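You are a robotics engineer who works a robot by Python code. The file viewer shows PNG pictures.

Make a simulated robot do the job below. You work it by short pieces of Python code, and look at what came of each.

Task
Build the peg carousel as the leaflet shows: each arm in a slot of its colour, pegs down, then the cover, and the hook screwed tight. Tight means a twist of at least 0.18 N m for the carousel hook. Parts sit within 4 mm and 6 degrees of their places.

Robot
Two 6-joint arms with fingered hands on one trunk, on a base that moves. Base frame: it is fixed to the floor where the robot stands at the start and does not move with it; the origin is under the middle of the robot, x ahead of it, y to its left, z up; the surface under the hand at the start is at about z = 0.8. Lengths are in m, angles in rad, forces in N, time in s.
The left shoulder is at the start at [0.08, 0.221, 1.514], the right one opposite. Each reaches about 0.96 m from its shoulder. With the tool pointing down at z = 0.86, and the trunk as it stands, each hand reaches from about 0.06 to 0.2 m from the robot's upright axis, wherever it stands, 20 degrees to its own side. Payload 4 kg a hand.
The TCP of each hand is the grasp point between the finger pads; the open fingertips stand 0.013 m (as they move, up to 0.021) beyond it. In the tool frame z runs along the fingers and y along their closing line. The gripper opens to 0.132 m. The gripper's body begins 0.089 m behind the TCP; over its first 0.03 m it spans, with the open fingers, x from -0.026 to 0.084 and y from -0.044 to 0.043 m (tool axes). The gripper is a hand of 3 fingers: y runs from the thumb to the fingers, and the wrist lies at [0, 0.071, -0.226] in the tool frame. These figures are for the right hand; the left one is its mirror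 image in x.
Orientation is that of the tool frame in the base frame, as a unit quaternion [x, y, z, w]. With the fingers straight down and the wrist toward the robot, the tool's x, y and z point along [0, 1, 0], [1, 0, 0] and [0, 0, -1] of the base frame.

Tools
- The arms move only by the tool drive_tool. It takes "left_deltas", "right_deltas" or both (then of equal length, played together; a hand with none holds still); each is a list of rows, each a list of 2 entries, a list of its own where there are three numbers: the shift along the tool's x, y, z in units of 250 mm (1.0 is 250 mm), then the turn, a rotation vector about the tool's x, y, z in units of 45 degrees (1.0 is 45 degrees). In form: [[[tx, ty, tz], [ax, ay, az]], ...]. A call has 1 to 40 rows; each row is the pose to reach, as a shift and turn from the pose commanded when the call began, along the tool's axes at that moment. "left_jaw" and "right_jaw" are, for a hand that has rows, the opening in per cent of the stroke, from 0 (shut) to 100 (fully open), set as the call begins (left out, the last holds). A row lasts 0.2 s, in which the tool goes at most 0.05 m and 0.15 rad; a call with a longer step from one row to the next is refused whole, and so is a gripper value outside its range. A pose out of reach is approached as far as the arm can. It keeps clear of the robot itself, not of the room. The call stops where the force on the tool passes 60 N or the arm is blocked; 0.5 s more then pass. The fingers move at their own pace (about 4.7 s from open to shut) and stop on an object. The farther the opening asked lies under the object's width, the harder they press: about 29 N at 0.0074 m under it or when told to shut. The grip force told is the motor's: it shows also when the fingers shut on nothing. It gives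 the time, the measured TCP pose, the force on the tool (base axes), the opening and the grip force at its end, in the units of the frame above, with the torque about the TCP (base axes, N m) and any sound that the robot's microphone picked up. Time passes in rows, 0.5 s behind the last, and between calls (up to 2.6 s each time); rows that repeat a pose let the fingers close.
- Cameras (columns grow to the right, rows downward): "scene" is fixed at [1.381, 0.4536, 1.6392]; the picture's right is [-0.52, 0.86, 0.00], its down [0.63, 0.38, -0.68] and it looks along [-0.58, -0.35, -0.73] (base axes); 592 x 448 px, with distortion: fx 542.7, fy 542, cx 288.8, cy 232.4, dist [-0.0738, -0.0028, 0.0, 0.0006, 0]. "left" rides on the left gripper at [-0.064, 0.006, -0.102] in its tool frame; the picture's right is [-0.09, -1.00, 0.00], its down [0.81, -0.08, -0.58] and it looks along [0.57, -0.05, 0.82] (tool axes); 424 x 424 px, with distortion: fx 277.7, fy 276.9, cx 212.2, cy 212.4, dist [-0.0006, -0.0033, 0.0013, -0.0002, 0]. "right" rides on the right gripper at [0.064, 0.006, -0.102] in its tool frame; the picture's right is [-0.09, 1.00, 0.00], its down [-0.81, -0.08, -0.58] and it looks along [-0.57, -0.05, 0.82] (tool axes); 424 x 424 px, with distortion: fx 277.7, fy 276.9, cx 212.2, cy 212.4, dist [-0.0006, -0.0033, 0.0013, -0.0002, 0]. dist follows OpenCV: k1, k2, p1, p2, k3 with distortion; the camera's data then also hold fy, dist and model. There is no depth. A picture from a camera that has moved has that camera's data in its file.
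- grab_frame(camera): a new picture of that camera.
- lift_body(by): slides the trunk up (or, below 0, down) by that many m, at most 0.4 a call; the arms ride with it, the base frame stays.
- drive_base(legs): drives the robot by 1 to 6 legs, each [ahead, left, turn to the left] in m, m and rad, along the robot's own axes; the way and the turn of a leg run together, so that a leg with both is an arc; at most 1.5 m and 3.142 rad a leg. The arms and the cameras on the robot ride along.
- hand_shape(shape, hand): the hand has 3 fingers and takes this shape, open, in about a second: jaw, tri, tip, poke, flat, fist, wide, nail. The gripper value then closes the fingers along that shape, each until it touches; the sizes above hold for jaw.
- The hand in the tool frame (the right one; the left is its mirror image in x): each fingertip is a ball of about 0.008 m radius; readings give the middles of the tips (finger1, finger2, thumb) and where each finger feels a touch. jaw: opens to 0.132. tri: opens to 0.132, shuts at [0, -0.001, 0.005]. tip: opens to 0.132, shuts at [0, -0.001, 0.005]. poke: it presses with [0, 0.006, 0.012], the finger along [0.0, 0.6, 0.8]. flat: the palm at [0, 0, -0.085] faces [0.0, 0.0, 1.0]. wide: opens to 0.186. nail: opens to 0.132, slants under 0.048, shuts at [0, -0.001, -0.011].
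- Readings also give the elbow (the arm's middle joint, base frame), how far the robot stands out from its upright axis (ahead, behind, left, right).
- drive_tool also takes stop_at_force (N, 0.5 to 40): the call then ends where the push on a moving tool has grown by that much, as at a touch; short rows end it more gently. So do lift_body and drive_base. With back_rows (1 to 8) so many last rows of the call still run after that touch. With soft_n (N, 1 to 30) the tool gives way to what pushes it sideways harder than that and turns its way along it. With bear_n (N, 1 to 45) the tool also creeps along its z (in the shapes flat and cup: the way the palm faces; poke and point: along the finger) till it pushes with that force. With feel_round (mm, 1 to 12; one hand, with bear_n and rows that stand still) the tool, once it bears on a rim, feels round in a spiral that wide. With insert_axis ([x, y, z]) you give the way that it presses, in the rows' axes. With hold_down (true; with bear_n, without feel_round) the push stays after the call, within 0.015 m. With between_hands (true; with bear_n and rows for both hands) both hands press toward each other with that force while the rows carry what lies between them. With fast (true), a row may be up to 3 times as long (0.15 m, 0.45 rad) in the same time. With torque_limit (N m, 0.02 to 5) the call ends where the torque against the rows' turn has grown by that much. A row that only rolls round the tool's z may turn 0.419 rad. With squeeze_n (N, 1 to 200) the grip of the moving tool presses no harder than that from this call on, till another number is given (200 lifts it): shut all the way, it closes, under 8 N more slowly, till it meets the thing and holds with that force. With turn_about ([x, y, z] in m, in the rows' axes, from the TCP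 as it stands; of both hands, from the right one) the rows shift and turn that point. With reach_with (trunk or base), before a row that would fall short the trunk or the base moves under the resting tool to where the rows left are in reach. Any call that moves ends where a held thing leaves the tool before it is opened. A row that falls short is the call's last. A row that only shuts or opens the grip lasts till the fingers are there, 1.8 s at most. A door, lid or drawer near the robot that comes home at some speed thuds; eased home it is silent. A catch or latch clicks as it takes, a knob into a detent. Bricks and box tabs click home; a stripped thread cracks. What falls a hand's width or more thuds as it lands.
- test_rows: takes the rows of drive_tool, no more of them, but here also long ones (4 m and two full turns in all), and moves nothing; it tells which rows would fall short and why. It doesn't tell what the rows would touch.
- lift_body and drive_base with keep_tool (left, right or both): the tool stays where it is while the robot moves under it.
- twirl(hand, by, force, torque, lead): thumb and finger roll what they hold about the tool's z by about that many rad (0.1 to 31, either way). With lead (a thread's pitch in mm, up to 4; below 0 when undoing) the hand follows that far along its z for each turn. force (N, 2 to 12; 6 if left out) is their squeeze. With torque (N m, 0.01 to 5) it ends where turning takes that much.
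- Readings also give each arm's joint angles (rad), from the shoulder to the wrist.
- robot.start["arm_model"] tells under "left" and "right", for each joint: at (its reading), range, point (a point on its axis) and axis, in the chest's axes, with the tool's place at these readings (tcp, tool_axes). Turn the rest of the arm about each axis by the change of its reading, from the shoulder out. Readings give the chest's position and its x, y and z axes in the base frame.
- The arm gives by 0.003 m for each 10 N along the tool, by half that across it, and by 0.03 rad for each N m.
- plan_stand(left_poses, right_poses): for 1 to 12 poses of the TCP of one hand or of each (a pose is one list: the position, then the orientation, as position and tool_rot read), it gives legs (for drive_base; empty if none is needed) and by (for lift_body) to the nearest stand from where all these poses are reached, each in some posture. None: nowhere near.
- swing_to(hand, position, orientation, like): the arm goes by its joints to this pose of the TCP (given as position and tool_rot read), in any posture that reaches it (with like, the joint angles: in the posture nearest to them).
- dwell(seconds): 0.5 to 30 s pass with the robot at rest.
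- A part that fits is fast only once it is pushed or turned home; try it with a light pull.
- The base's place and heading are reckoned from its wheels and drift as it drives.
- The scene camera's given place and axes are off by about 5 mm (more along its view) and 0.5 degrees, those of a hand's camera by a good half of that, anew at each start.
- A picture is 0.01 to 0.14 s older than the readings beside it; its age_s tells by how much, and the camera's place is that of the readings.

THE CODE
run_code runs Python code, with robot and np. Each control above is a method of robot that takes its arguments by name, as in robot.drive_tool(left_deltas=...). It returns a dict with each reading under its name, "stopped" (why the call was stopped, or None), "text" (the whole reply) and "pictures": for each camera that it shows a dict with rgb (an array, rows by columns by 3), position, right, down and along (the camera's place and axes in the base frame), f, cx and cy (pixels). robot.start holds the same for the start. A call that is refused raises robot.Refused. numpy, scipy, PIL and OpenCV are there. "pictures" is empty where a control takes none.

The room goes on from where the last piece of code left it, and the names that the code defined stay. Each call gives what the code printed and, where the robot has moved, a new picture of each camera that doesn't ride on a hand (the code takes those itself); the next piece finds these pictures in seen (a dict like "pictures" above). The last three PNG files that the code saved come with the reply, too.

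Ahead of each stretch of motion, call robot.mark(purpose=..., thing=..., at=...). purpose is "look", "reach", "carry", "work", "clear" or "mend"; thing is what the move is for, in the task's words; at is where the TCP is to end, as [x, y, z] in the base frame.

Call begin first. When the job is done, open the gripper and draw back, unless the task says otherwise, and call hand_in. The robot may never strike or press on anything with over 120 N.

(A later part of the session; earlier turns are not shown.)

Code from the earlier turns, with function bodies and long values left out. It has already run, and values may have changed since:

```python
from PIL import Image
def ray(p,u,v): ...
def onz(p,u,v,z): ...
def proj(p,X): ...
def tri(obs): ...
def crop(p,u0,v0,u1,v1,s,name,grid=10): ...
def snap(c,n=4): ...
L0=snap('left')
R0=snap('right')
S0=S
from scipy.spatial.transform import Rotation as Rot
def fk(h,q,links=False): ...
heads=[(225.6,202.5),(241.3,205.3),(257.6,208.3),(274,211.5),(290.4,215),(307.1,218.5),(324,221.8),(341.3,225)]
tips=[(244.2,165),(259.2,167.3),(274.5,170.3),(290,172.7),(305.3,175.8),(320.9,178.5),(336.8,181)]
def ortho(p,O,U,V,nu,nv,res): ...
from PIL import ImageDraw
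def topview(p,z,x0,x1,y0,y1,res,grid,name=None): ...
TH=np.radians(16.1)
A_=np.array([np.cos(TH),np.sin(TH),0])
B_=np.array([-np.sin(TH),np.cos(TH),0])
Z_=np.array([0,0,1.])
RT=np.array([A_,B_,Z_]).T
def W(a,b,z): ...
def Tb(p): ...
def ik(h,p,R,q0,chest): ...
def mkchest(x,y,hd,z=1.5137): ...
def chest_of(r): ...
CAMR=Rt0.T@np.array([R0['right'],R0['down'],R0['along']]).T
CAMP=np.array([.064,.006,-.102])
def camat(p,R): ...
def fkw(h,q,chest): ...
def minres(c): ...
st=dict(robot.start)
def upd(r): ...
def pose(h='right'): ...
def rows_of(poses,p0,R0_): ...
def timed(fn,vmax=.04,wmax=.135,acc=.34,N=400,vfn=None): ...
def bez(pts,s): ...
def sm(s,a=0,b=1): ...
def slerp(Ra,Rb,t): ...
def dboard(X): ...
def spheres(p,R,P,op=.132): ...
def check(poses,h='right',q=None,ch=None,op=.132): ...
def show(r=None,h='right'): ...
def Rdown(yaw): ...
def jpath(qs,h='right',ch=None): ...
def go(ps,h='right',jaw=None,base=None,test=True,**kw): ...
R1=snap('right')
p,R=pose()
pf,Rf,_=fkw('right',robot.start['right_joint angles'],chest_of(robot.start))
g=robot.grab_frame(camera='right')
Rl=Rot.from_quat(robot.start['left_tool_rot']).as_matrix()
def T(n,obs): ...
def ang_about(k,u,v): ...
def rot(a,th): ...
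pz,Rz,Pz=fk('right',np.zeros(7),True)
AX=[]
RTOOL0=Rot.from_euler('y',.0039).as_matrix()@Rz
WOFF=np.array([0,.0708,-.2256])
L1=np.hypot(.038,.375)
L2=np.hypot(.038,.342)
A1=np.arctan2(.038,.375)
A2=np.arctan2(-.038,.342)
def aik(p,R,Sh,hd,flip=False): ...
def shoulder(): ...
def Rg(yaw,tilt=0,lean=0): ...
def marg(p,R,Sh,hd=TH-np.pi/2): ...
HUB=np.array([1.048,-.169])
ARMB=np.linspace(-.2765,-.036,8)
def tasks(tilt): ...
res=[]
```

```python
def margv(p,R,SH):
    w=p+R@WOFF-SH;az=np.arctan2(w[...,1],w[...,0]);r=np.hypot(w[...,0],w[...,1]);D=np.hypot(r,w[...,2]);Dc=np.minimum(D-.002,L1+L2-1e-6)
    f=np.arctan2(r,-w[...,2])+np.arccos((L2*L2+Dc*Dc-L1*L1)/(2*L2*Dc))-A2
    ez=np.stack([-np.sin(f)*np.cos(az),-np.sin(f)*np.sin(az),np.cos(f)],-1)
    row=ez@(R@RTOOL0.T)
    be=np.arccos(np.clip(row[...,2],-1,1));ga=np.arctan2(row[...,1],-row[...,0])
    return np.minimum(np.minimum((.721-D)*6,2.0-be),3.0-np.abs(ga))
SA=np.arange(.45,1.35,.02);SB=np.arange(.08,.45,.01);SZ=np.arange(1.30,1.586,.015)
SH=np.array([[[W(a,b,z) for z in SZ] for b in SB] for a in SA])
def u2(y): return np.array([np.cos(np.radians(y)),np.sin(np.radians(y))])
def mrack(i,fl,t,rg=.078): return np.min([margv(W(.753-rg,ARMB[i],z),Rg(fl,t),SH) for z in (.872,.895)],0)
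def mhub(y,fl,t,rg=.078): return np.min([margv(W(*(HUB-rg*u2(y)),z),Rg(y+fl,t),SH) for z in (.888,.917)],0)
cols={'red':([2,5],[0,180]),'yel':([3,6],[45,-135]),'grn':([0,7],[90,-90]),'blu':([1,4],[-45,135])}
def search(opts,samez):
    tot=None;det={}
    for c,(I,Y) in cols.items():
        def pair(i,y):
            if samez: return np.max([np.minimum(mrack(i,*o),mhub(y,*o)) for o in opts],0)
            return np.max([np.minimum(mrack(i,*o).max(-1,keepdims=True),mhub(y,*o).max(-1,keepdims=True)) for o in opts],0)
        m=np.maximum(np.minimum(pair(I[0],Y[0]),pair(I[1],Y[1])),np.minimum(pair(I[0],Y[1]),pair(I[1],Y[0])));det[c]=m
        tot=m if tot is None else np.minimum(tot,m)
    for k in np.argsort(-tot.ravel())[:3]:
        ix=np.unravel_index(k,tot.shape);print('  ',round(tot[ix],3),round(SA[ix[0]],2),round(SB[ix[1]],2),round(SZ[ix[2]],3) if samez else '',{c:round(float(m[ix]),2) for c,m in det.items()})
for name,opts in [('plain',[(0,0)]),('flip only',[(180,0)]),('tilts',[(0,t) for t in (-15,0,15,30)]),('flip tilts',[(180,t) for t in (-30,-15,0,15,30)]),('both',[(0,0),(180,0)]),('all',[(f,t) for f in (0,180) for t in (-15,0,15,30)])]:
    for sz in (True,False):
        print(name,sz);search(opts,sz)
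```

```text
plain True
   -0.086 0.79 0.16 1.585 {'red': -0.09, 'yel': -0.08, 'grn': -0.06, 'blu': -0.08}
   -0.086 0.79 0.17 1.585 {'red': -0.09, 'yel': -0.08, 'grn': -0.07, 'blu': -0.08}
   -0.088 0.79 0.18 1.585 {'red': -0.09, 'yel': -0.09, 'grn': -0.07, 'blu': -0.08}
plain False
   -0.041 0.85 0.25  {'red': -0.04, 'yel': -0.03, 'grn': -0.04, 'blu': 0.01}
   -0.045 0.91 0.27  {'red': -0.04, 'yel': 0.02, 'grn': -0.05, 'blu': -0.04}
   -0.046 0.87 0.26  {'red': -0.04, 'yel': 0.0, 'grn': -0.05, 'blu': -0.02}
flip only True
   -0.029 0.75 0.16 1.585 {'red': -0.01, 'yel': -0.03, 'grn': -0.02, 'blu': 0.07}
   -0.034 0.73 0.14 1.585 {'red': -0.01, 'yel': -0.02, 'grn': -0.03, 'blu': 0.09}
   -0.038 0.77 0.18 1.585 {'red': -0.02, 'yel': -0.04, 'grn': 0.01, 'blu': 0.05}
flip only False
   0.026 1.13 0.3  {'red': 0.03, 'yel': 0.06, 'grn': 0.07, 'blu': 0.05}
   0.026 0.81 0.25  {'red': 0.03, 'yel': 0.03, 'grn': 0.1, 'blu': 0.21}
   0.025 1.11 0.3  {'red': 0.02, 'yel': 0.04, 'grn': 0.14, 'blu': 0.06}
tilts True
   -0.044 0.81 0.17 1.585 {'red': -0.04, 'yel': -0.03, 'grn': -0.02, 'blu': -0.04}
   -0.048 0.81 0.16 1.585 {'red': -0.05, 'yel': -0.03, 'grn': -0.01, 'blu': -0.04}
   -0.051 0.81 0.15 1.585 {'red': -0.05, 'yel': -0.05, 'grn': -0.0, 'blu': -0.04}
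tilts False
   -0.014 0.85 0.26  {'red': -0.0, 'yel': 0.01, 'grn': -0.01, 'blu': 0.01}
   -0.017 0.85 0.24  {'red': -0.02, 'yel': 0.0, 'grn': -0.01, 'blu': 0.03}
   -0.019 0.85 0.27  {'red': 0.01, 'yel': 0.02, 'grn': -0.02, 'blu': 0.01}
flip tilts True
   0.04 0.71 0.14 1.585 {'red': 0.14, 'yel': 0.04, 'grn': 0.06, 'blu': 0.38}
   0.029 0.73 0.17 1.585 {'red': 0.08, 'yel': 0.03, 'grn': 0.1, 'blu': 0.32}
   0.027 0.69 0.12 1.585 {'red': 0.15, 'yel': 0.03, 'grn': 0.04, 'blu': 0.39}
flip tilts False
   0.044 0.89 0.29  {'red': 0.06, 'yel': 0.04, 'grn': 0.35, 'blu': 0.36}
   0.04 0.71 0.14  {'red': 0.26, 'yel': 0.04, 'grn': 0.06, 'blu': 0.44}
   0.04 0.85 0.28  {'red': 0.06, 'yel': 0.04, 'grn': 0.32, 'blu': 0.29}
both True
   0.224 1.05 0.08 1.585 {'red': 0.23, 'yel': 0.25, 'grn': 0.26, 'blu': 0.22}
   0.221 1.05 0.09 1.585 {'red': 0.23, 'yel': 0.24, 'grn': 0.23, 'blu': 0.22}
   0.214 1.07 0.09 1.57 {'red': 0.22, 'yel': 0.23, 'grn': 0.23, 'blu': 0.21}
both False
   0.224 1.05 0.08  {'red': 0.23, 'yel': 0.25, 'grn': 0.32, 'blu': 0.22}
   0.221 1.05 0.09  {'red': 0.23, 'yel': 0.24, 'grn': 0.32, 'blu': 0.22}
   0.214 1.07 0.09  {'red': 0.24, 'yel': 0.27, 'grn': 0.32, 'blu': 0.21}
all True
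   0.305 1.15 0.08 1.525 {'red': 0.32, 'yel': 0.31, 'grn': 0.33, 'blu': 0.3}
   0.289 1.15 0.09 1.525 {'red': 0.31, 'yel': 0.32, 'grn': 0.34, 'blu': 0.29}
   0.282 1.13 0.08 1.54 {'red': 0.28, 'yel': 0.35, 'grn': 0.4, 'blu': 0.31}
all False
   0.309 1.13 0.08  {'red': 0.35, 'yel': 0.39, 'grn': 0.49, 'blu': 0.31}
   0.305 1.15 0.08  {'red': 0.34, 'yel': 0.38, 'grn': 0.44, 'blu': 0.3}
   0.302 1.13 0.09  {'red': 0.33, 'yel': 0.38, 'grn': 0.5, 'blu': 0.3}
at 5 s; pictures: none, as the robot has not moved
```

```python
MR={(i,f):mrack(i,f,0) for i in range(8) for f in (0,180)};MH={(y,f):mhub(y,f,0) for y in range(-135,181,45) for f in (0,180)}
for sa,sb,sz in [(.95,.17,1.57),(.99,.17,1.555),(1.03,.17,1.54),(1.07,.17,1.51),(.99,.14,1.57),(1.03,.14,1.555),(.95,.23,1.525),(1.01,.23,1.495)]:
    ix=(np.argmin(abs(SA-sa)),np.argmin(abs(SB-sb)),np.argmin(abs(SZ-sz)))
    print(sa,sb,sz)
    for f in (0,180):
        print('  f',f,'rack',np.round([MR[i,f][ix] for i in range(8)],2),'hub',{y:round(float(MH[y,f][ix]),2) for y in range(-135,181,45)})
crop(S0,300,140,470,448,4,'a.png',20)
topview(S0,0.30,-.45,.45,-.4,.4,.001,.05,'b.png')
Image.fromarray(ortho(R1,W(1.1,.2,.815),A_,-B_,1000,1000,.001)).save('c.png')
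```

```text
0.95 0.17 1.57
  f 0 rack [-0.19 -0.05  0.08  0.07  0.04  0.03  0.03  0.05] hub {-135: 0.35, -90: 0.54, -45: -0.03, 0: -0.22, 45: -0.06, 90: 0.25, 135: 0.63, 180: 0.58}
  f 180 rack [0.35 0.46 0.56 0.66 0.75 0.83 0.85 0.8 ] hub {-135: -0.2, -90: 0.1, -45: 0.74, 0: -0.04, 45: 0.81, 90: 0.51, 135: 0.15, 180: -0.13}
0.99 0.17 1.555
  f 0 rack [-0.23 -0.09  0.04  0.08  0.05  0.04  0.04  0.06] hub {-135: 0.51, -90: 0.41, -45: -0.12, 0: -0.26, 45: -0.07, 90: 0.26, 135: 0.64, 180: 0.44}
  f 180 rack [0.3  0.41 0.52 0.61 0.7  0.78 0.78 0.73] hub {-135: -0.23, -90: 0.14, -45: 0.8, 0: -0.04, 45: 0.82, 90: 0.42, 135: 0.06, 180: -0.21}
1.03 0.17 1.54
  f 0 rack [-0.28 -0.14 -0.01  0.11  0.08  0.06  0.06  0.07] hub {-135: 0.67, -90: 0.28, -45: -0.21, 0: -0.3, 45: -0.07, 90: 0.27, 135: 0.66, 180: 0.28}
  f 180 rack [0.24 0.35 0.46 0.55 0.63 0.71 0.73 0.67] hub {-135: -0.25, -90: 0.19, -45: 0.82, 0: 0.13, 45: 0.72, 90: 0.32, 135: -0.03, 180: -0.28}
1.07 0.17 1.51
  f 0 rack [-0.3  -0.16 -0.03  0.09  0.06  0.05  0.04  0.05] hub {-135: 0.78, -90: 0.12, -45: -0.33, 0: -0.36, 45: -0.1, 90: 0.26, 135: 0.65, 180: 0.1}
  f 180 rack [0.22 0.33 0.44 0.53 0.61 0.69 0.65 0.59] hub {-135: -0.28, -90: 0.22, -45: 0.61, 0: 0.27, 45: 0.59, 90: 0.2, 135: -0.15, 180: -0.38}
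0.99 0.14 1.57
  f 0 rack [-0.16 -0.03  0.09  0.11  0.09  0.09  0.1   0.12] hub {-135: 0.51, -90: 0.45, -45: -0.08, 0: -0.23, 45: -0.05, 90: 0.26, 135: 0.65, 180: 0.52}
  f 180 rack [0.34 0.44 0.54 0.62 0.7  0.76 0.77 0.71] hub {-135: -0.2, -90: 0.15, -45: 0.84, 0: -0.03, 45: 0.85, 90: 0.44, 135: 0.09, 180: -0.17}
1.03 0.14 1.555
  f 0 rack [-0.21 -0.08  0.04  0.13  0.11  0.1   0.11  0.13] hub {-135: 0.7, -90: 0.31, -45: -0.18, 0: -0.26, 45: -0.05, 90: 0.28, 135: 0.68, 180: 0.35}
  f 180 rack [0.28 0.38 0.47 0.56 0.63 0.7  0.71 0.66] hub {-135: -0.21, -90: 0.21, -45: 0.87, 0: 0.18, 45: 0.74, 90: 0.34, 135: -0.01, 180: -0.25}
0.95 0.23 1.525
  f 0 rack [-0.29 -0.14  0.01 -0.01 -0.05 -0.08 -0.09 -0.09] hub {-135: 0.38, -90: 0.41, -45: -0.13, 0: -0.3, 45: -0.11, 90: 0.22, 135: 0.59, 180: 0.43}
  f 180 rack [0.31 0.44 0.56 0.68 0.72 0.78 0.82 0.78] hub {-135: -0.29, -90: 0.05, -45: 0.65, 0: -0.07, 45: 0.74, 90: 0.44, 135: 0.09, 180: -0.21}
1.01 0.23 1.495
  f 0 rack [-0.33 -0.18 -0.04  0.01 -0.04 -0.07 -0.09 -0.09] hub {-135: 0.54, -90: 0.22, -45: -0.28, 0: -0.39, 45: -0.15, 90: 0.21, 135: 0.58, 180: 0.23}
  f 180 rack [0.26 0.39 0.51 0.62 0.73 0.76 0.71 0.66] hub {-135: -0.35, -90: 0.08, -45: 0.69, 0: -0.01, 45: 0.67, 90: 0.3, 135: -0.07, 180: -0.35}
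at 5 s; pictures: a.png, b.png, c.png
```

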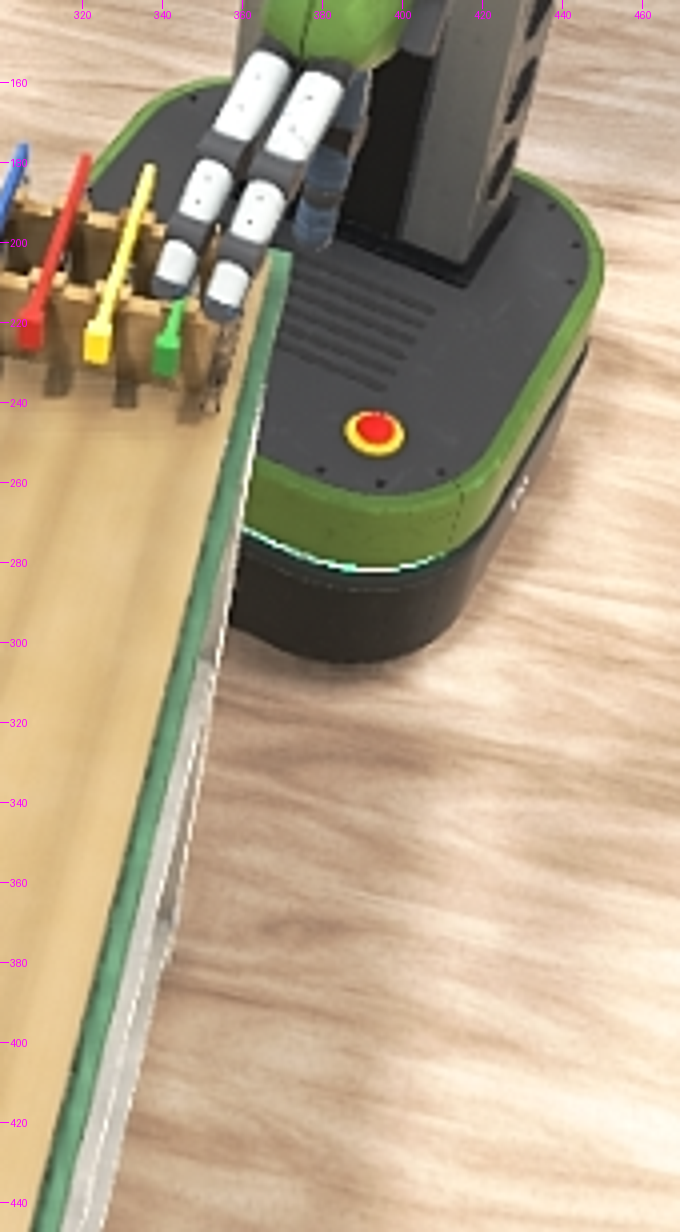

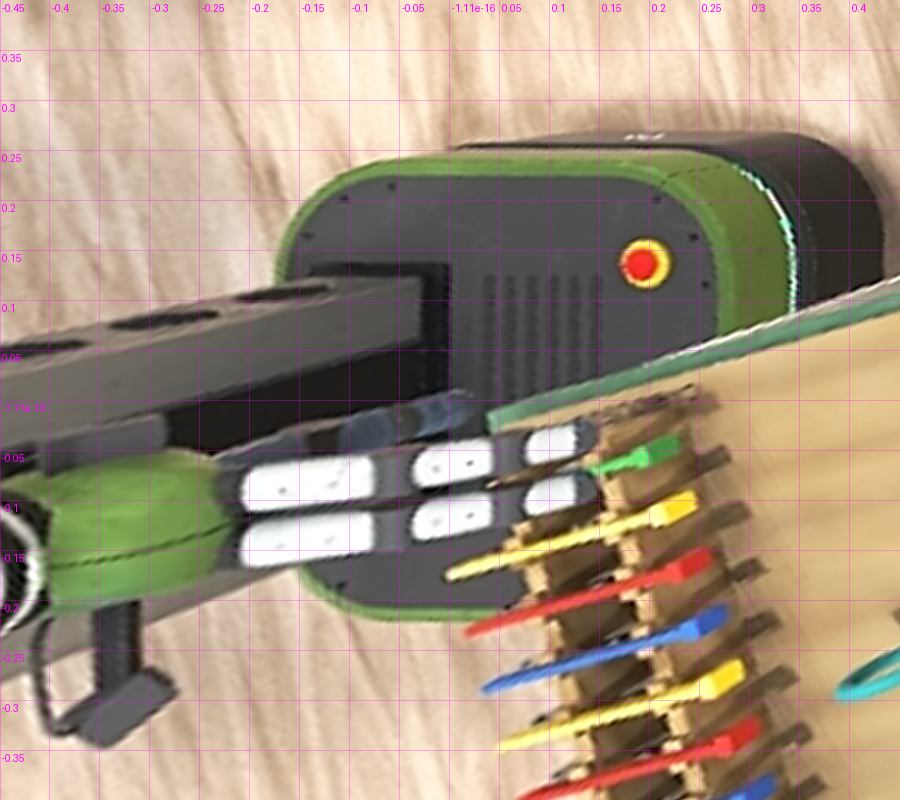

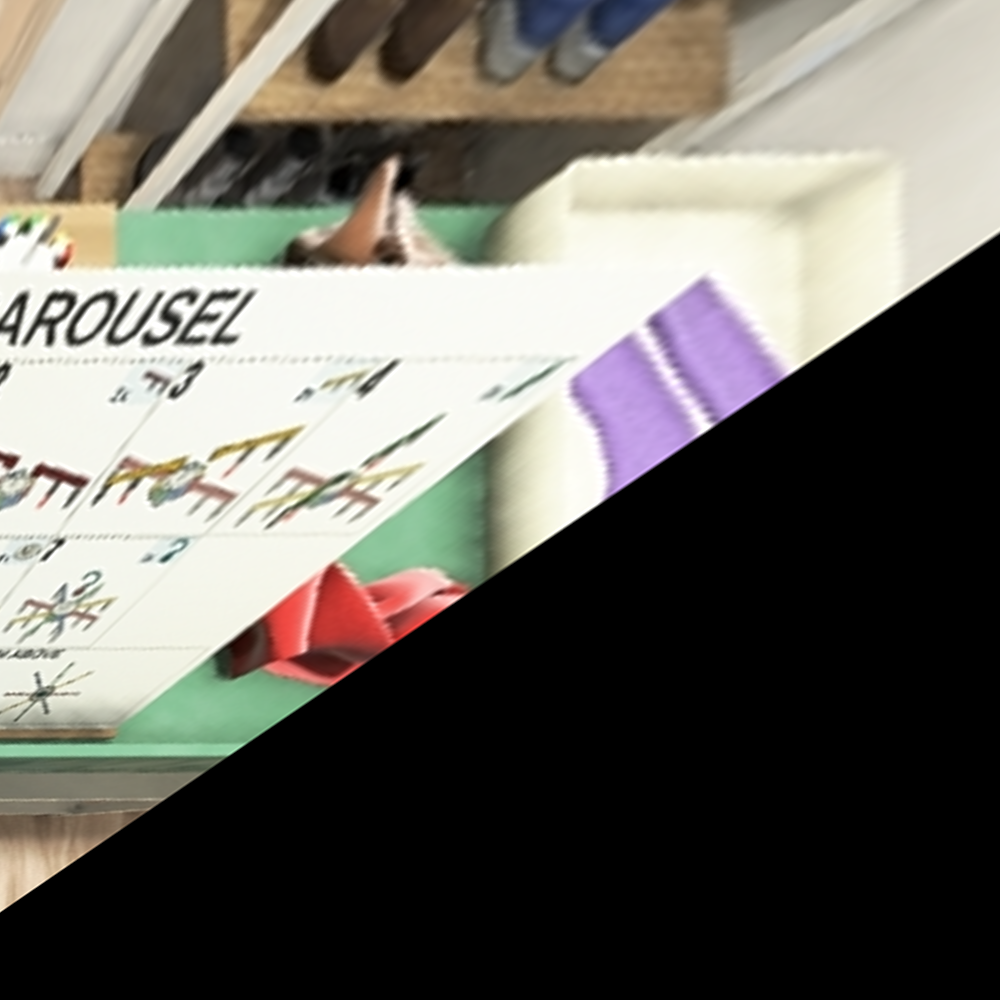

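```python
def m1(p,R,Sh,hd,sgn=0):
    w=p+R@WOFF-Sh;q,D=aik(p-w/np.linalg.norm(w)*.002,R,Sh,hd)
    if q is None: return (.719-D)*6
    q7=q[6]
    if sgn and q7*sgn<-1: q7+=sgn*2*np.pi
    return min((.719-D)*6,2.0-abs(q[5]),3.0-abs(q7),1.86-abs(q[0]))
def taskm(i,f,ty,t,Sh,hd,rg=.078):
    y=ty-f
    a=min(m1(W(.753-rg,ARMB[i],z),Rg(f,t),Sh,hd,-np.sign(f)) for z in (.872,.895))
    b=min(m1(W(*(HUB-rg*u2(y)),z),Rg(ty,t),Sh,hd,-np.sign(ty)) for z in (.89,.92))
    return min(a,b)
TS=[(2,-180,-180),(5,0,-180),(5,0,180),(3,-180,-135),(6,0,-135),(0,-180,-90),(7,0,-90),(1,-180,-45),(4,0,-45)]
def centre(sa,sb,h): return np.array([sa,sb])-Rot.from_euler('z',h,degrees=True).apply([.078,-.221,0])[:2]
def basepts(c,h):
    out=[]
    for cx,cy in [(.11,.12),(.11,-.12),(-.17,.12),(-.17,-.12)]: out.append(c+Rot.from_euler('z',h,degrees=True).apply([cx,cy,0])[:2])
    return np.array(out)
def clear(c,h):
    P=basepts(c,h);return min(np.hypot(max(.57-a,0),max(b-.01,0))-.12 for a,b in P)
for sa,sb,sz,h in [(.95,.14,1.58,-45),(.97,.14,1.58,-45),(.99,.14,1.58,-48),(.99,.13,1.58,-45),(1.01,.14,1.58,-50),(1.03,.14,1.58,-50),(.98,.17,1.58,-50)]:
    c=centre(sa,sb,h);print(sa,sb,sz,h,'centre',c,'clear',round(clear(c,h),3))
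    for t in (-25,-15,0,15,25): print('   tilt',t,np.round([taskm(*k,t,W(sa,sb,sz),TH+np.radians(h)) for k in TS],2))
```

```text
0.95 0.14 1.58 -45 centre [1.0511 0.3514] clear 0.059
   tilt -25 [ 0.15 -0.53  0.17  0.08  0.2   0.04  0.24  0.06 -0.15]
   tilt -15 [ 0.11 -0.79  0.13  0.13  0.15  0.21  0.19  0.08 -0.1 ]
   tilt 0 [-0.27 -0.99  0.06  0.23  0.07  0.4   0.1   0.16 -0.  ]
   tilt 15 [-0.63 -1.05  0.01  0.35 -0.14  0.5   0.02  0.28  0.03]
   tilt 25 [-0.77 -1.06  0.01  0.44 -0.46  0.51 -0.02  0.36  0.03]
0.97 0.14 1.58 -45 centre [1.0711 0.3514] clear 0.059
   tilt -25 [ 0.12 -0.41  0.09  0.06  0.23 -0.02  0.2   0.03 -0.17]
   tilt -15 [ 0.17 -0.68  0.16  0.11  0.18  0.15  0.21  0.05 -0.12]
   tilt 0 [-0.14 -0.93  0.09  0.19  0.1   0.35  0.12  0.13 -0.04]
   tilt 15 [-0.54 -1.02  0.04  0.3  -0.03  0.46  0.04  0.24  0.04]
   tilt 25 [-0.71 -1.03  0.05  0.39 -0.39  0.47  0.01  0.32 -0.04]
0.99 0.14 1.58 -48 centre [1.102  0.3458] clear 0.054
   tilt -25 [ 0.09 -0.28 -0.05  0.09  0.26 -0.09  0.16  0.   -0.19]
   tilt -15 [ 0.19 -0.56  0.19  0.13  0.21  0.09  0.24  0.02 -0.14]
   tilt 0 [-0.02 -0.86  0.11  0.21  0.12  0.29  0.14  0.1  -0.07]
   tilt 15 [-0.44 -0.98  0.07  0.31  0.06  0.41  0.07  0.21 -0.  ]
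   tilt 25 [-0.64 -1.   -0.01  0.39 -0.31  0.43  0.05  0.28 -0.1 ]
0.99 0.13 1.58 -45 centre [1.0911 0.3414] clear 0.049
   tilt -25 [ 0.08 -0.29 -0.04  0.02  0.27 -0.06  0.16 -0.01 -0.19]
   tilt -15 [ 0.12 -0.58  0.19  0.06  0.22  0.12  0.25  0.02 -0.14]
   tilt 0 [-0.02 -0.89  0.12  0.14  0.13  0.32  0.15  0.1  -0.06]
   tilt 15 [-0.46 -0.99  0.07  0.24  0.06  0.42  0.07  0.21 -0.01]
   tilt 25 [-0.66 -1.02  0.02  0.32 -0.37  0.46  0.03  0.28 -0.07]
1.01 0.14 1.58 -50 centre [1.1292 0.3418] clear 0.05
   tilt -25 [ 0.02 -0.16 -0.18  0.09  0.29 -0.16  0.12 -0.07 -0.21]
   tilt -15 [ 0.2  -0.44  0.15  0.14  0.24  0.02  0.22 -0.   -0.16]
   tilt 0 [ 0.09 -0.78  0.14  0.22  0.15  0.24  0.17  0.08 -0.09]
   tilt 15 [-0.33 -0.93  0.11  0.31  0.1   0.36  0.1   0.18 -0.04]
   tilt 25 [-0.57 -0.97 -0.08  0.38 -0.2   0.39  0.08  0.24 -0.17]
1.03 0.14 1.58 -50 centre [1.1492 0.3418] clear 0.05
   tilt -25 [-0.05 -0.05 -0.3   0.02  0.32 -0.23  0.08 -0.14 -0.22]
   tilt -15 [ 0.14 -0.32  0.02  0.12  0.26 -0.04  0.18 -0.02 -0.18]
   tilt 0 [ 0.2  -0.7   0.18  0.19  0.18  0.18  0.19  0.05 -0.12]
   tilt 15 [-0.21 -0.88  0.04  0.28  0.13  0.31  0.13  0.14 -0.07]
   tilt 25 [-0.48 -0.94 -0.15  0.34 -0.06  0.34  0.01  0.2  -0.24]
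0.98 0.17 1.58 -50 centre [1.0992 0.3718] clear 0.08
   tilt -25 [ 0.05 -0.32 -0.01  0.13  0.22 -0.14  0.18 -0.04 -0.17]
   tilt -15 [ 0.2  -0.56  0.16  0.23  0.17  0.03  0.2   0.07 -0.13]
   tilt 0 [-0.09 -0.83  0.1   0.32  0.1   0.23  0.11  0.13 -0.05]
   tilt 15 [-0.46 -0.94  0.08  0.43  0.05  0.34  0.05  0.23  0.01]
   tilt 25 [-0.63 -0.98 -0.06  0.51 -0.2   0.35  0.04  0.3  -0.16]
at 5 s; pictures: none, as the robot has not moved
```

```python
def leg(c0,h0,c1,h1):
    w=np.radians(h1-h0);d=Rot.from_euler('z',-h0,degrees=True).apply([*(np.array(c1)-c0),0])[:2]
    V=np.eye(2) if abs(w)<1e-6 else np.array([[np.sin(w),np.cos(w)-1],[1-np.cos(w),np.sin(w)]])/w
    return [*np.linalg.solve(V,d),w]
def simleg(c0,h0,l,n=30):
    c=np.array(c0,float);h=h0;out=[]
    for i in range(n):
        h+=np.degrees(l[2])/n/2;c=c+Rot.from_euler('z',h,degrees=True).apply([l[0]/n,l[1]/n,0])[:2];h+=np.degrees(l[2])/n/2;out.append(clear(c,h))
    return np.round(out,2),c
wp=[((0,0),-16.1),((.38,.40),-28),((1.132,.352),-50)]
legs=[leg(np.array(wp[i][0]),wp[i][1],*wp[i+1]) for i in range(2)]
for i in range(2): print(np.array(legs[i]),*simleg(*wp[i],legs[i]))
assert min(simleg(*wp[0],legs[0])[0])>.1
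hd=TH+np.radians(-50);endp=W(1.132,.352,0)+Rot.from_euler('z',hd).apply(pose()[0])+[0,0,.065]
robot.mark(purpose='reach',thing='red arm',at=endp.tolist())
r=upd(robot.lift_body(by=.065));show()
r=upd(robot.drive_base(legs=[[float(x) for x in l] for l in legs]));print(r['text']);print(W(1.132,.352,0),hd)
R2=snap('right');L2_=snap('left');Image.fromarray(np.hstack([R2['rgb'],L2_['rgb']])).resize((1696,848),Image.BICUBIC).save('a.png')
```

```text
[ 0.2024  0.5143 -0.2077] [0.31 0.3  0.29 0.28 0.28 0.27 0.26 0.26 0.26 0.25 0.25 0.25 0.24 0.23 0.22 0.21 0.2  0.19 0.18 0.18 0.17 0.16 0.16 0.16 0.15 0.15 0.15 0.15 0.15 0.16] [0.38 0.4 ]
[ 0.6184  0.4386 -0.384 ] [0.15 0.14 0.13 0.13 0.12 0.12 0.12 0.12 0.12 0.12 0.12 0.12 0.12 0.12 0.12 0.12 0.12 0.11 0.11 0.11 0.1  0.1  0.1  0.09 0.09 0.08 0.08 0.07 0.07 0.06] [1.132 0.352]
t 5.9 stop None | tab [ 0.7368 -0.5843  1.2763] yaw -49.31 z [ 0.783  0.184 -0.594] F [-0.9, -1.0, -1.3] T [-0.02, -0.04, 0.03] open 0.1318 grip 0.0
clock: 14.3
left_position: [1.7292, 0.4471, 1.0511]
left_tool_rot: [0.851, 0.464, 0.119, 0.216]
left_force: [-0.1, 0.5, -0.8]
left_torque: [0.04, 0.01, 0.05]
left_opening: 0.1318
left_grip_force: 0.0
left_shape: jaw
left_fingertips: [[-0.0116, 0.074, 0.0047], [0.0121, 0.073, 0.0048], [-0.0003, -0.0747, 0.0037]]
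left_joint angles: [0.0, 0.637, 0.0, 1.004, 0.0, -1.836, 0.0]
left_elbow: [1.3979, 0.6609, 1.2971]
right_position: [1.5366, -0.1154, 1.2749]
right_tool_rot: [0.801, -0.394, 0.417, -0.173]
right_force: [0.2, -0.2, -0.2]
right_torque: [0.02, 0.02, -0.02]
right_opening: 0.1318
right_grip_force: 0.1
right_shape: jaw
right_fingertips: [[0.0117, 0.0739, 0.0049], [-0.0126, 0.074, 0.0054], [0.0001, -0.0751, 0.0045]]
right_joint angles: [0.424, 1.028, 0.0, 0.511, 1.511, -1.37, 0.986]
right_elbow: [1.1318, 0.1419, 1.4189]
trunk travel left (down, up): [-0.832, 0.008]
robot x, y, heading: [0.9975, 0.6561, -0.569]
stands out: [0.892, 0.29, 0.291, 0.558]
chest position: [1.0036, 0.6524, 1.5786]
chest axes: [[0.8409, -0.5413, -0.0035], [0.5413, 0.8409, 0.0009], [0.0025, -0.0027, 1.0]]
[0.99   0.6521 0.    ] -0.5916666164260778
at 14 s; pictures: scene, a.png
```

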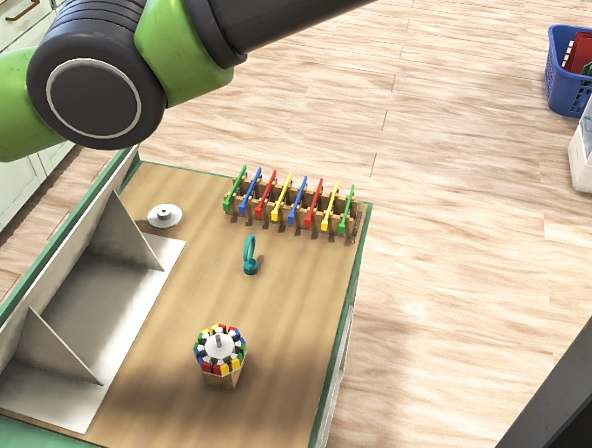

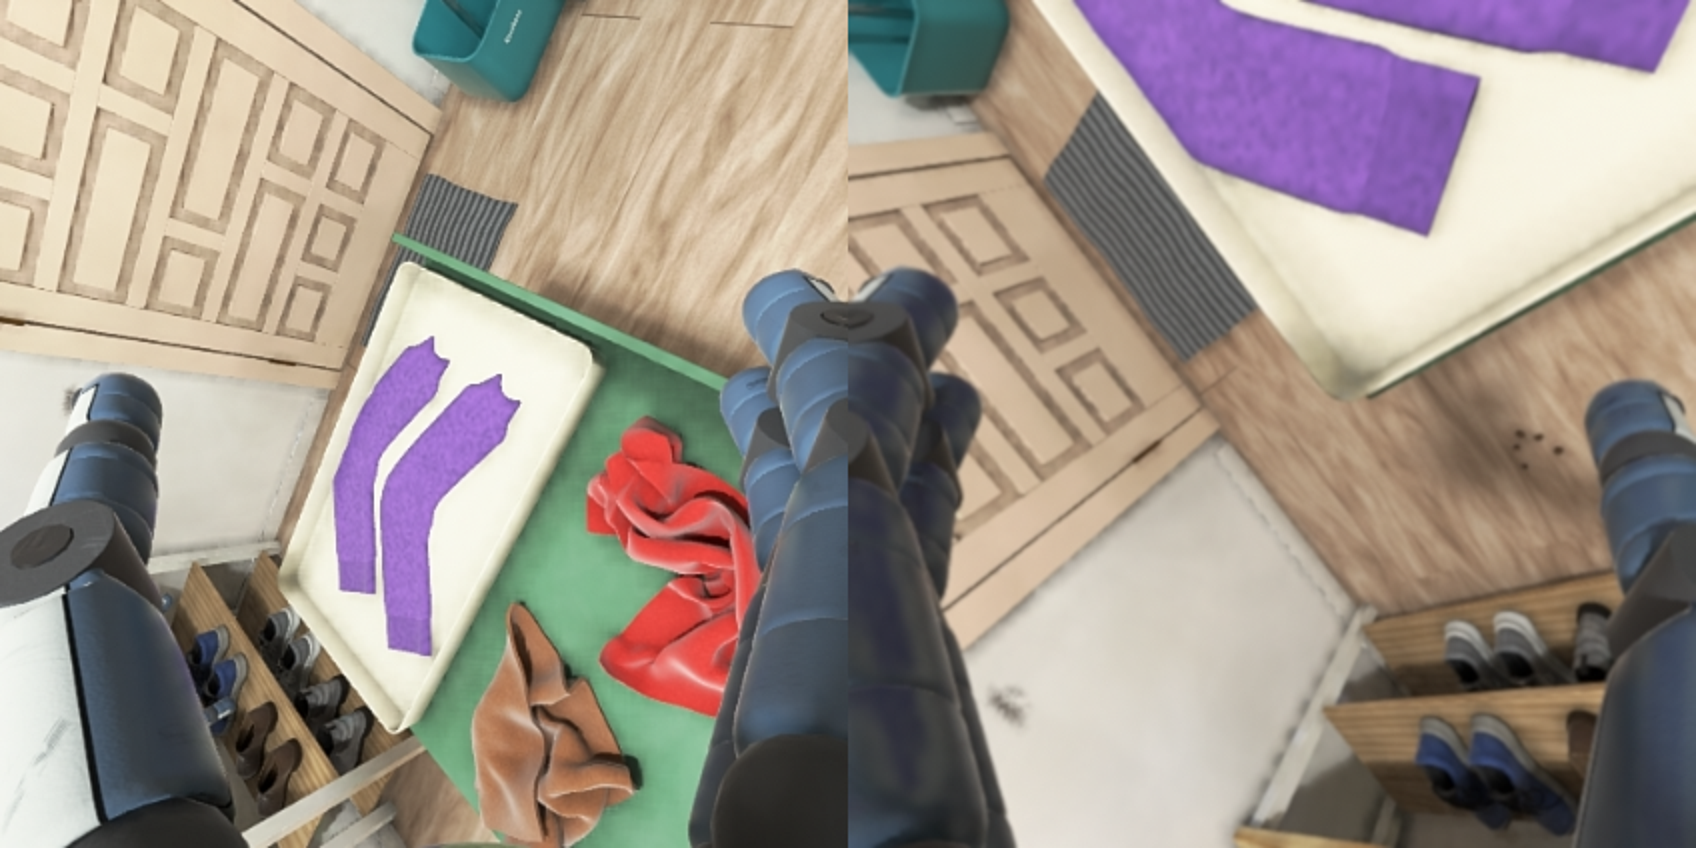

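```python
Sh,hd=shoulder();print(Tb(Sh),np.degrees(hd-TH))
def acheck(ps,op=.02,verbose=False):
    Sh,hd=shoulder();qs=[];dm=9;mm=9;Dm=0
    for p,R in ps:
        w=p+R@WOFF-Sh;q,D=aik(p-w/np.linalg.norm(w)*.002,R,Sh,hd);Dm=max(D,Dm)
        if q is None: return dict(far=D,at=Tb(p))
        _,_,P=fkw('right',q,chest_of(st));d=min(dboard(x)-r for x,r in spheres(p,R,P,op));dm=min(dm,d)
        m=min(2.0-abs(q[5]),3.0-abs(q[6]),1.86-abs(q[0]),2.86-abs(q[4]));mm=min(mm,m);qs.append(q)
        if verbose: print(Tb(p).round(3),q.round(2),round(D,3),round(d,3))
    return dict(n=len(ps),board=round(float(dm),3),margin=round(float(mm),2),D=round(float(Dm),3),dq=round(float(np.abs(np.diff(qs,axis=0)).max()),2) if len(qs)>1 else 0,q=qs[-1].round(2))
p0,Ra=pose();p1=W(1.025,-.195,1.02);Rb=Rdown(-125)
ps=timed(lambda s:(bez([p0,W(1.15,-.22,1.25),p1],s),slerp(Ra,Rb,s)))
c=acheck(ps,.1,True);print(c)
assert c['board']>.06 and c['margin']>0.05
robot.mark(purpose='reach',thing='red arm',at=W(.675,ARMB[2],.878).tolist())
r=go(ps,jaw=50);print(r['right_joint angles'],r['chest position'],r['right_fingertips'])
CMD=ps[-1];LOG=[]
def campose(pic):
    M=np.array([pic['right'],pic['down'],pic['along']]).T;R=Rot.from_matrix(M@CAMR.T).as_matrix();return pic['position']-R@CAMP,R
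def look(name='a.png',s=2):
    pic=snap('right');pic['cmd']=CMD;pic['read']=pose();pic['st']=dict(st);LOG.append(pic)
    pc,Rc=campose(pic);p,R=pose()
    print('#',len(LOG)-1,'read-cmd',Tb(p-CMD[0])*1e3,Rot.from_matrix(CMD[1].T@R).as_rotvec()*1e3,'| cam-cmd',Tb(pc-CMD[0])*1e3,Rot.from_matrix(CMD[1].T@Rc).as_rotvec()*1e3)
    if name: Image.fromarray(pic['rgb']).resize((424*s,424*s),Image.BICUBIC).save(name)
    return pic
P=look();print(proj(P,W(*HUB,.927)))
```

```text
[1.0276 0.1474 1.5785] -48.8699941687481
[ 1.435 -0.527  1.274] [ 0.43  0.95  0.    0.66  1.49 -1.36  1.08] 0.703 0.24
[ 1.417 -0.508  1.272] [ 0.44  0.82  0.    0.92  1.44 -1.37  1.24] 0.677 0.231
[ 1.39  -0.479  1.268] [ 0.46  0.69  0.    1.18  1.38 -1.38  1.41] 0.639 0.209
[ 1.363 -0.451  1.263] [ 0.48  0.58  0.    1.38  1.32 -1.39  1.55] 0.602 0.184
[ 1.335 -0.424  1.257] [ 0.51  0.48  0.    1.54  1.27 -1.41  1.66] 0.567 0.155
[ 1.308 -0.397  1.25 ] [ 0.53  0.4   0.    1.69  1.23 -1.44  1.76] 0.534 0.131
[ 1.28  -0.37   1.241] [ 0.56  0.32  0.    1.81  1.18 -1.47  1.84] 0.503 0.115
[ 1.252 -0.345  1.23 ] [ 0.6   0.24  0.    1.92  1.14 -1.5   1.91] 0.475 0.11
[ 1.225 -0.32   1.217] [ 0.63  0.17  0.    2.    1.09 -1.53  1.97] 0.451 0.111
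[ 1.197 -0.297  1.201] [ 0.67  0.1   0.    2.08  1.05 -1.56  2.01] 0.43 0.118
[ 1.169 -0.275  1.184] [ 0.71  0.03  0.    2.13  1.   -1.58  2.04] 0.415 0.128
[ 1.142 -0.255  1.164] [ 0.76 -0.03  0.    2.17  0.95 -1.6   2.05] 0.404 0.14
[ 1.116 -0.237  1.14 ] [ 0.8  -0.09  0.    2.18  0.9  -1.61  2.05] 0.4 0.141
[ 1.091 -0.222  1.114] [ 0.84 -0.14  0.    2.17  0.84 -1.61  2.05] 0.403 0.138
[ 1.067 -0.209  1.086] [ 0.87 -0.17  0.    2.14  0.77 -1.59  2.04] 0.412 0.139
[ 1.045 -0.201  1.054] [ 0.9  -0.19  0.    2.08  0.7  -1.55  2.04] 0.429 0.133
[ 1.031 -0.196  1.032] [ 0.91 -0.19  0.    2.03  0.66 -1.52  2.04] 0.443 0.124
[ 1.025 -0.195  1.02 ] [ 0.92 -0.19  0.    2.    0.63 -1.5   2.04] 0.451 0.12
{'n': 18, 'board': 0.11, 'margin': 0.39, 'D': 0.703, 'dq': 0.26, 'q': array([ 0.92, -0.19,  0.  ,  2.  ,  0.63, -1.5 ,  2.04])}
t 18.4 stop None | tab [ 1.0233 -0.1936  1.0206] yaw -125.06 z [-0.002 -0.001 -1.   ] F [0.7, -0.5, -0.6] T [0.0, -0.02, -0.04] open 0.0649 grip 0.0
[0.93, -0.201, 0.0, 2.007, 0.635, -1.504, 2.026] [1.0014, 0.6538, 1.5794] [[0.0123, 0.0416, 0.0048], [-0.0121, 0.0404, 0.0044], [0.0, -0.042, 0.0039]]
# 0 read-cmd [-1.7428  1.4444  0.6   ] [-1.1627  1.6271  1.1276] | cam-cmd [-2.9494  1.5474 -0.4968] [-1.8506  4.4828 -1.1616]
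[[207.3927 173.48  ]]
at 18 s; pictures: scene, a.png
```

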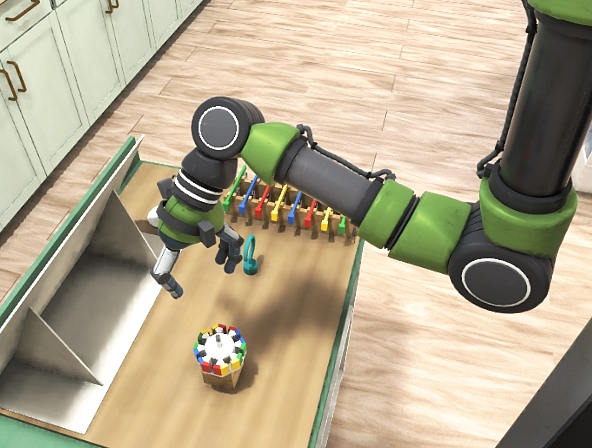

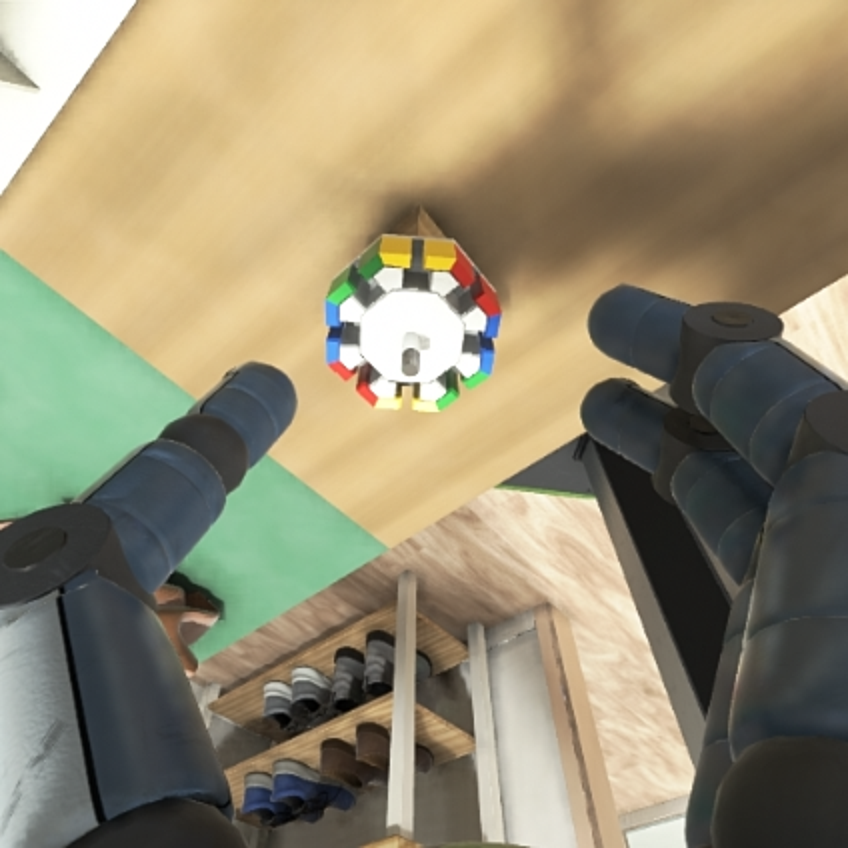

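```python
def tview(p,z,a0,a1,b0,b1,res,grid,name=None):
    nu=int((a1-a0)/res);nv=int((b1-b0)/res)
    im=Image.fromarray(ortho(p,W(a0,b1,z),A_,-B_,nu,nv,res));d=ImageDraw.Draw(im,'RGBA')
    for x in np.arange(np.ceil(a0/grid)*grid,a1,grid):
        d.line([(x-a0)/res,0,(x-a0)/res,nv],fill=(255,0,255,50));d.text(((x-a0)/res+2,2),f'{x*1000:.0f}',fill=(255,0,255))
    for y in np.arange(np.ceil(b0/grid)*grid,b1,grid):
        d.line([0,(b1-y)/res,nu,(b1-y)/res],fill=(255,0,255,50));d.text((2,(b1-y)/res+2),f'{y*1000:.0f}',fill=(255,0,255))
    if name: im.save(name)
    return im
crop(P,152,98,262,214,10,'a.png');tview(P,.897,.99,1.11,-.23,-.11,.00012,.01,'b.png')
S1=snap('scene');crop(S1,130,170,270,320,7,'c.png')
```

```text
at 18 s; pictures: a.png, b.png, c.png
```

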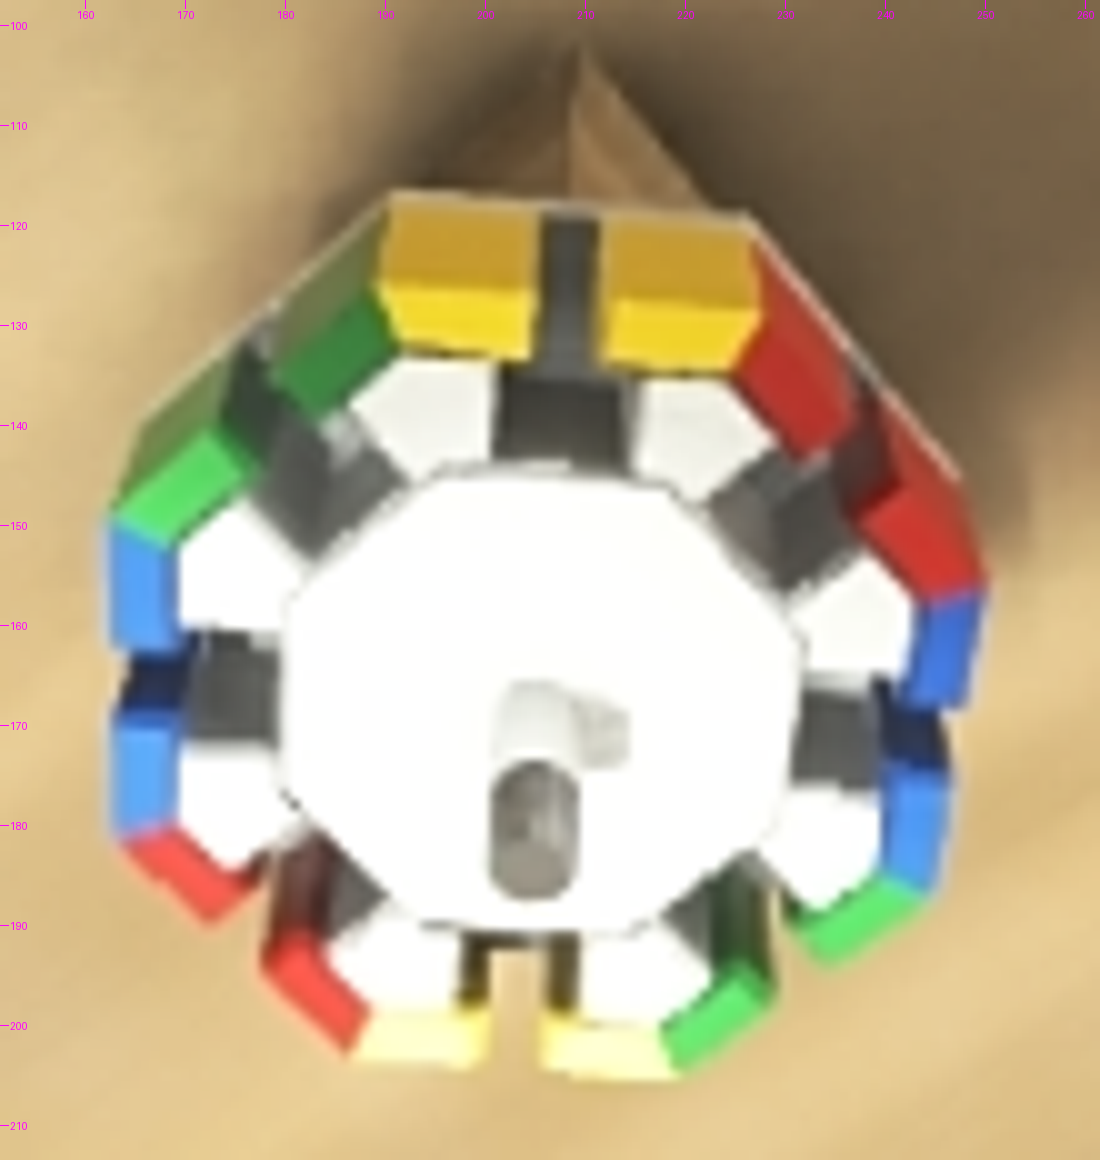

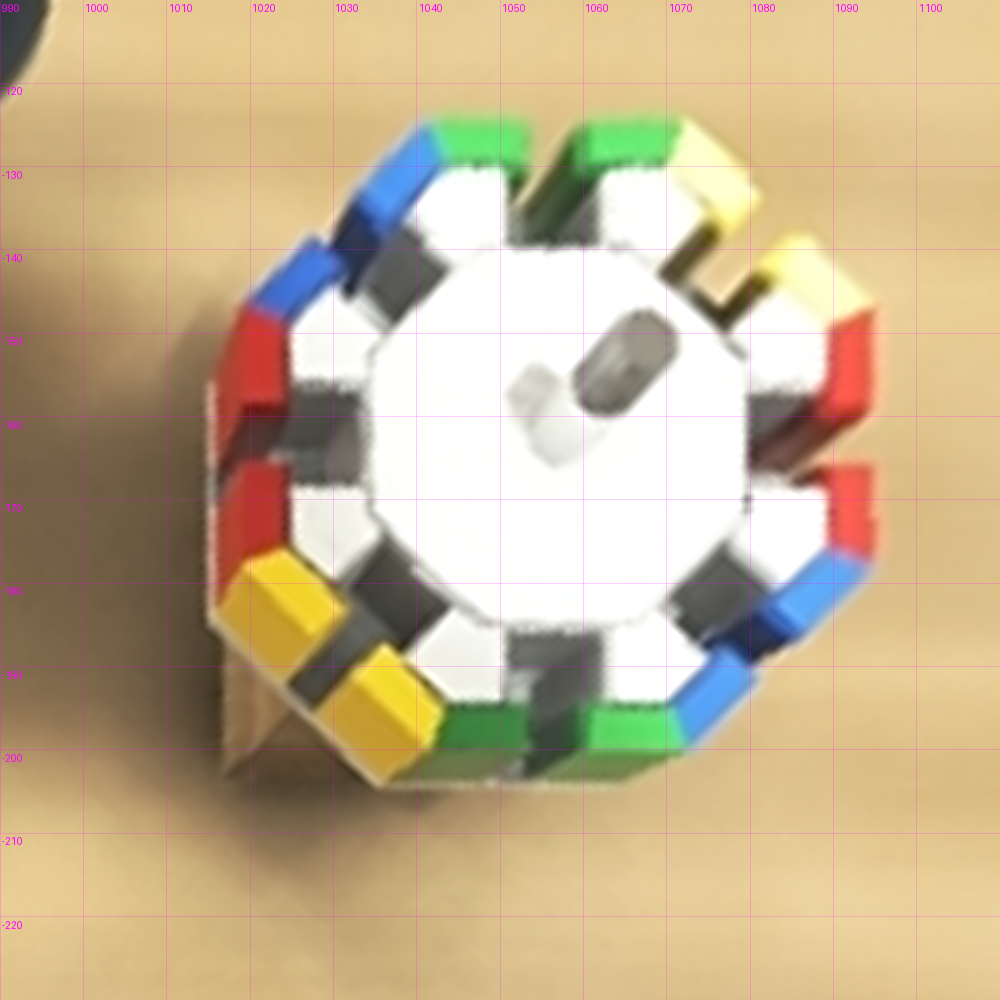

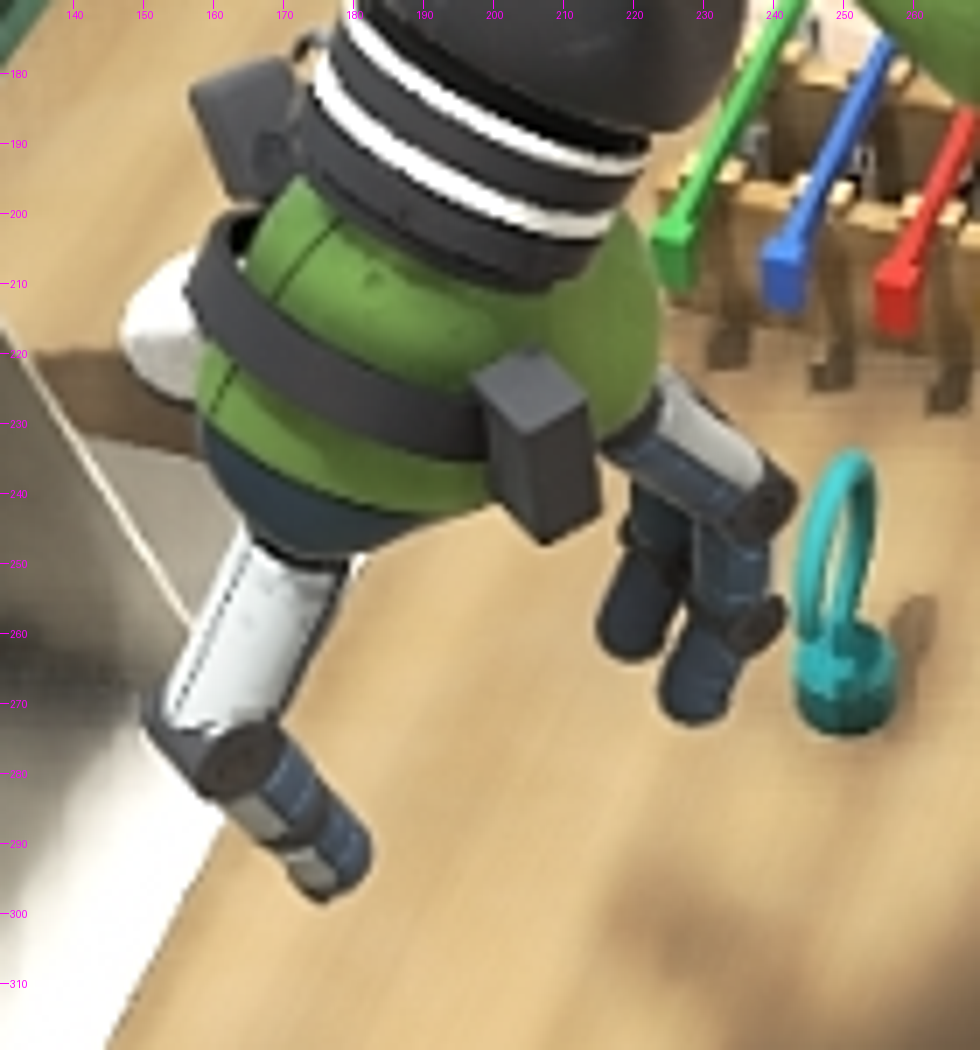

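```python
def yawof(R):
    Rt=RT.T@R;return np.degrees(np.arctan2(Rt[1,0],Rt[0,0]))
def mv(ps,**kw):
    global CMD
    r=go(ps,base=CMD,**kw)
    if r['stopped']: print('STOPPED',r['stopped'])
    else: CMD=ps[-1]
    return r
p0=CMD[0];p1=W(.669,-.202,.915)
ps=timed(lambda s:(bez([p0,W(.80,-.2,1.02),W(.68,-.202,1.0),p1],s),Rdown(-125-55*sm(s,-.2,.95))))
c=acheck(ps,.05);print(c);assert c['board']>.03 and c['margin']>0.03
r=mv(ps,jaw=9.5);print(r['right_joint angles'],r['chest position'],r['right_fingertips'])
P=look();tview(P,.878,.58,.76,-.29,-.11,.0002,.01,'b.png')
```

```text
{'n': 12, 'board': 0.123, 'margin': 0.24, 'D': 0.629, 'dq': 0.14, 'q': array([ 1.62,  0.22,  0.  ,  1.23,  0.62, -1.06,  2.04])}
t 22.1 stop None | tab [ 0.6688 -0.1996  0.9184] yaw -179.77 z [-0.002  0.    -1.   ] F [-0.6, 0.6, 0.1] T [-0.02, 0.0, 0.02] open 0.0122 grip 0.1
[1.639, 0.215, 0.0, 1.243, 0.623, -1.079, 2.021] [1.0011, 0.6535, 1.5796] [[0.0125, 0.0143, 0.0051], [-0.0115, 0.0138, 0.0052], [0.0006, -0.015, 0.0042]]
# 1 read-cmd [-0.2193  2.4092  3.4   ] [-0.28    1.98   -3.9273] | cam-cmd [-1.6858  3.4592  2.6703] [-2.4186  3.3814 -4.4043]
at 22 s; pictures: scene, a.png, b.png
```

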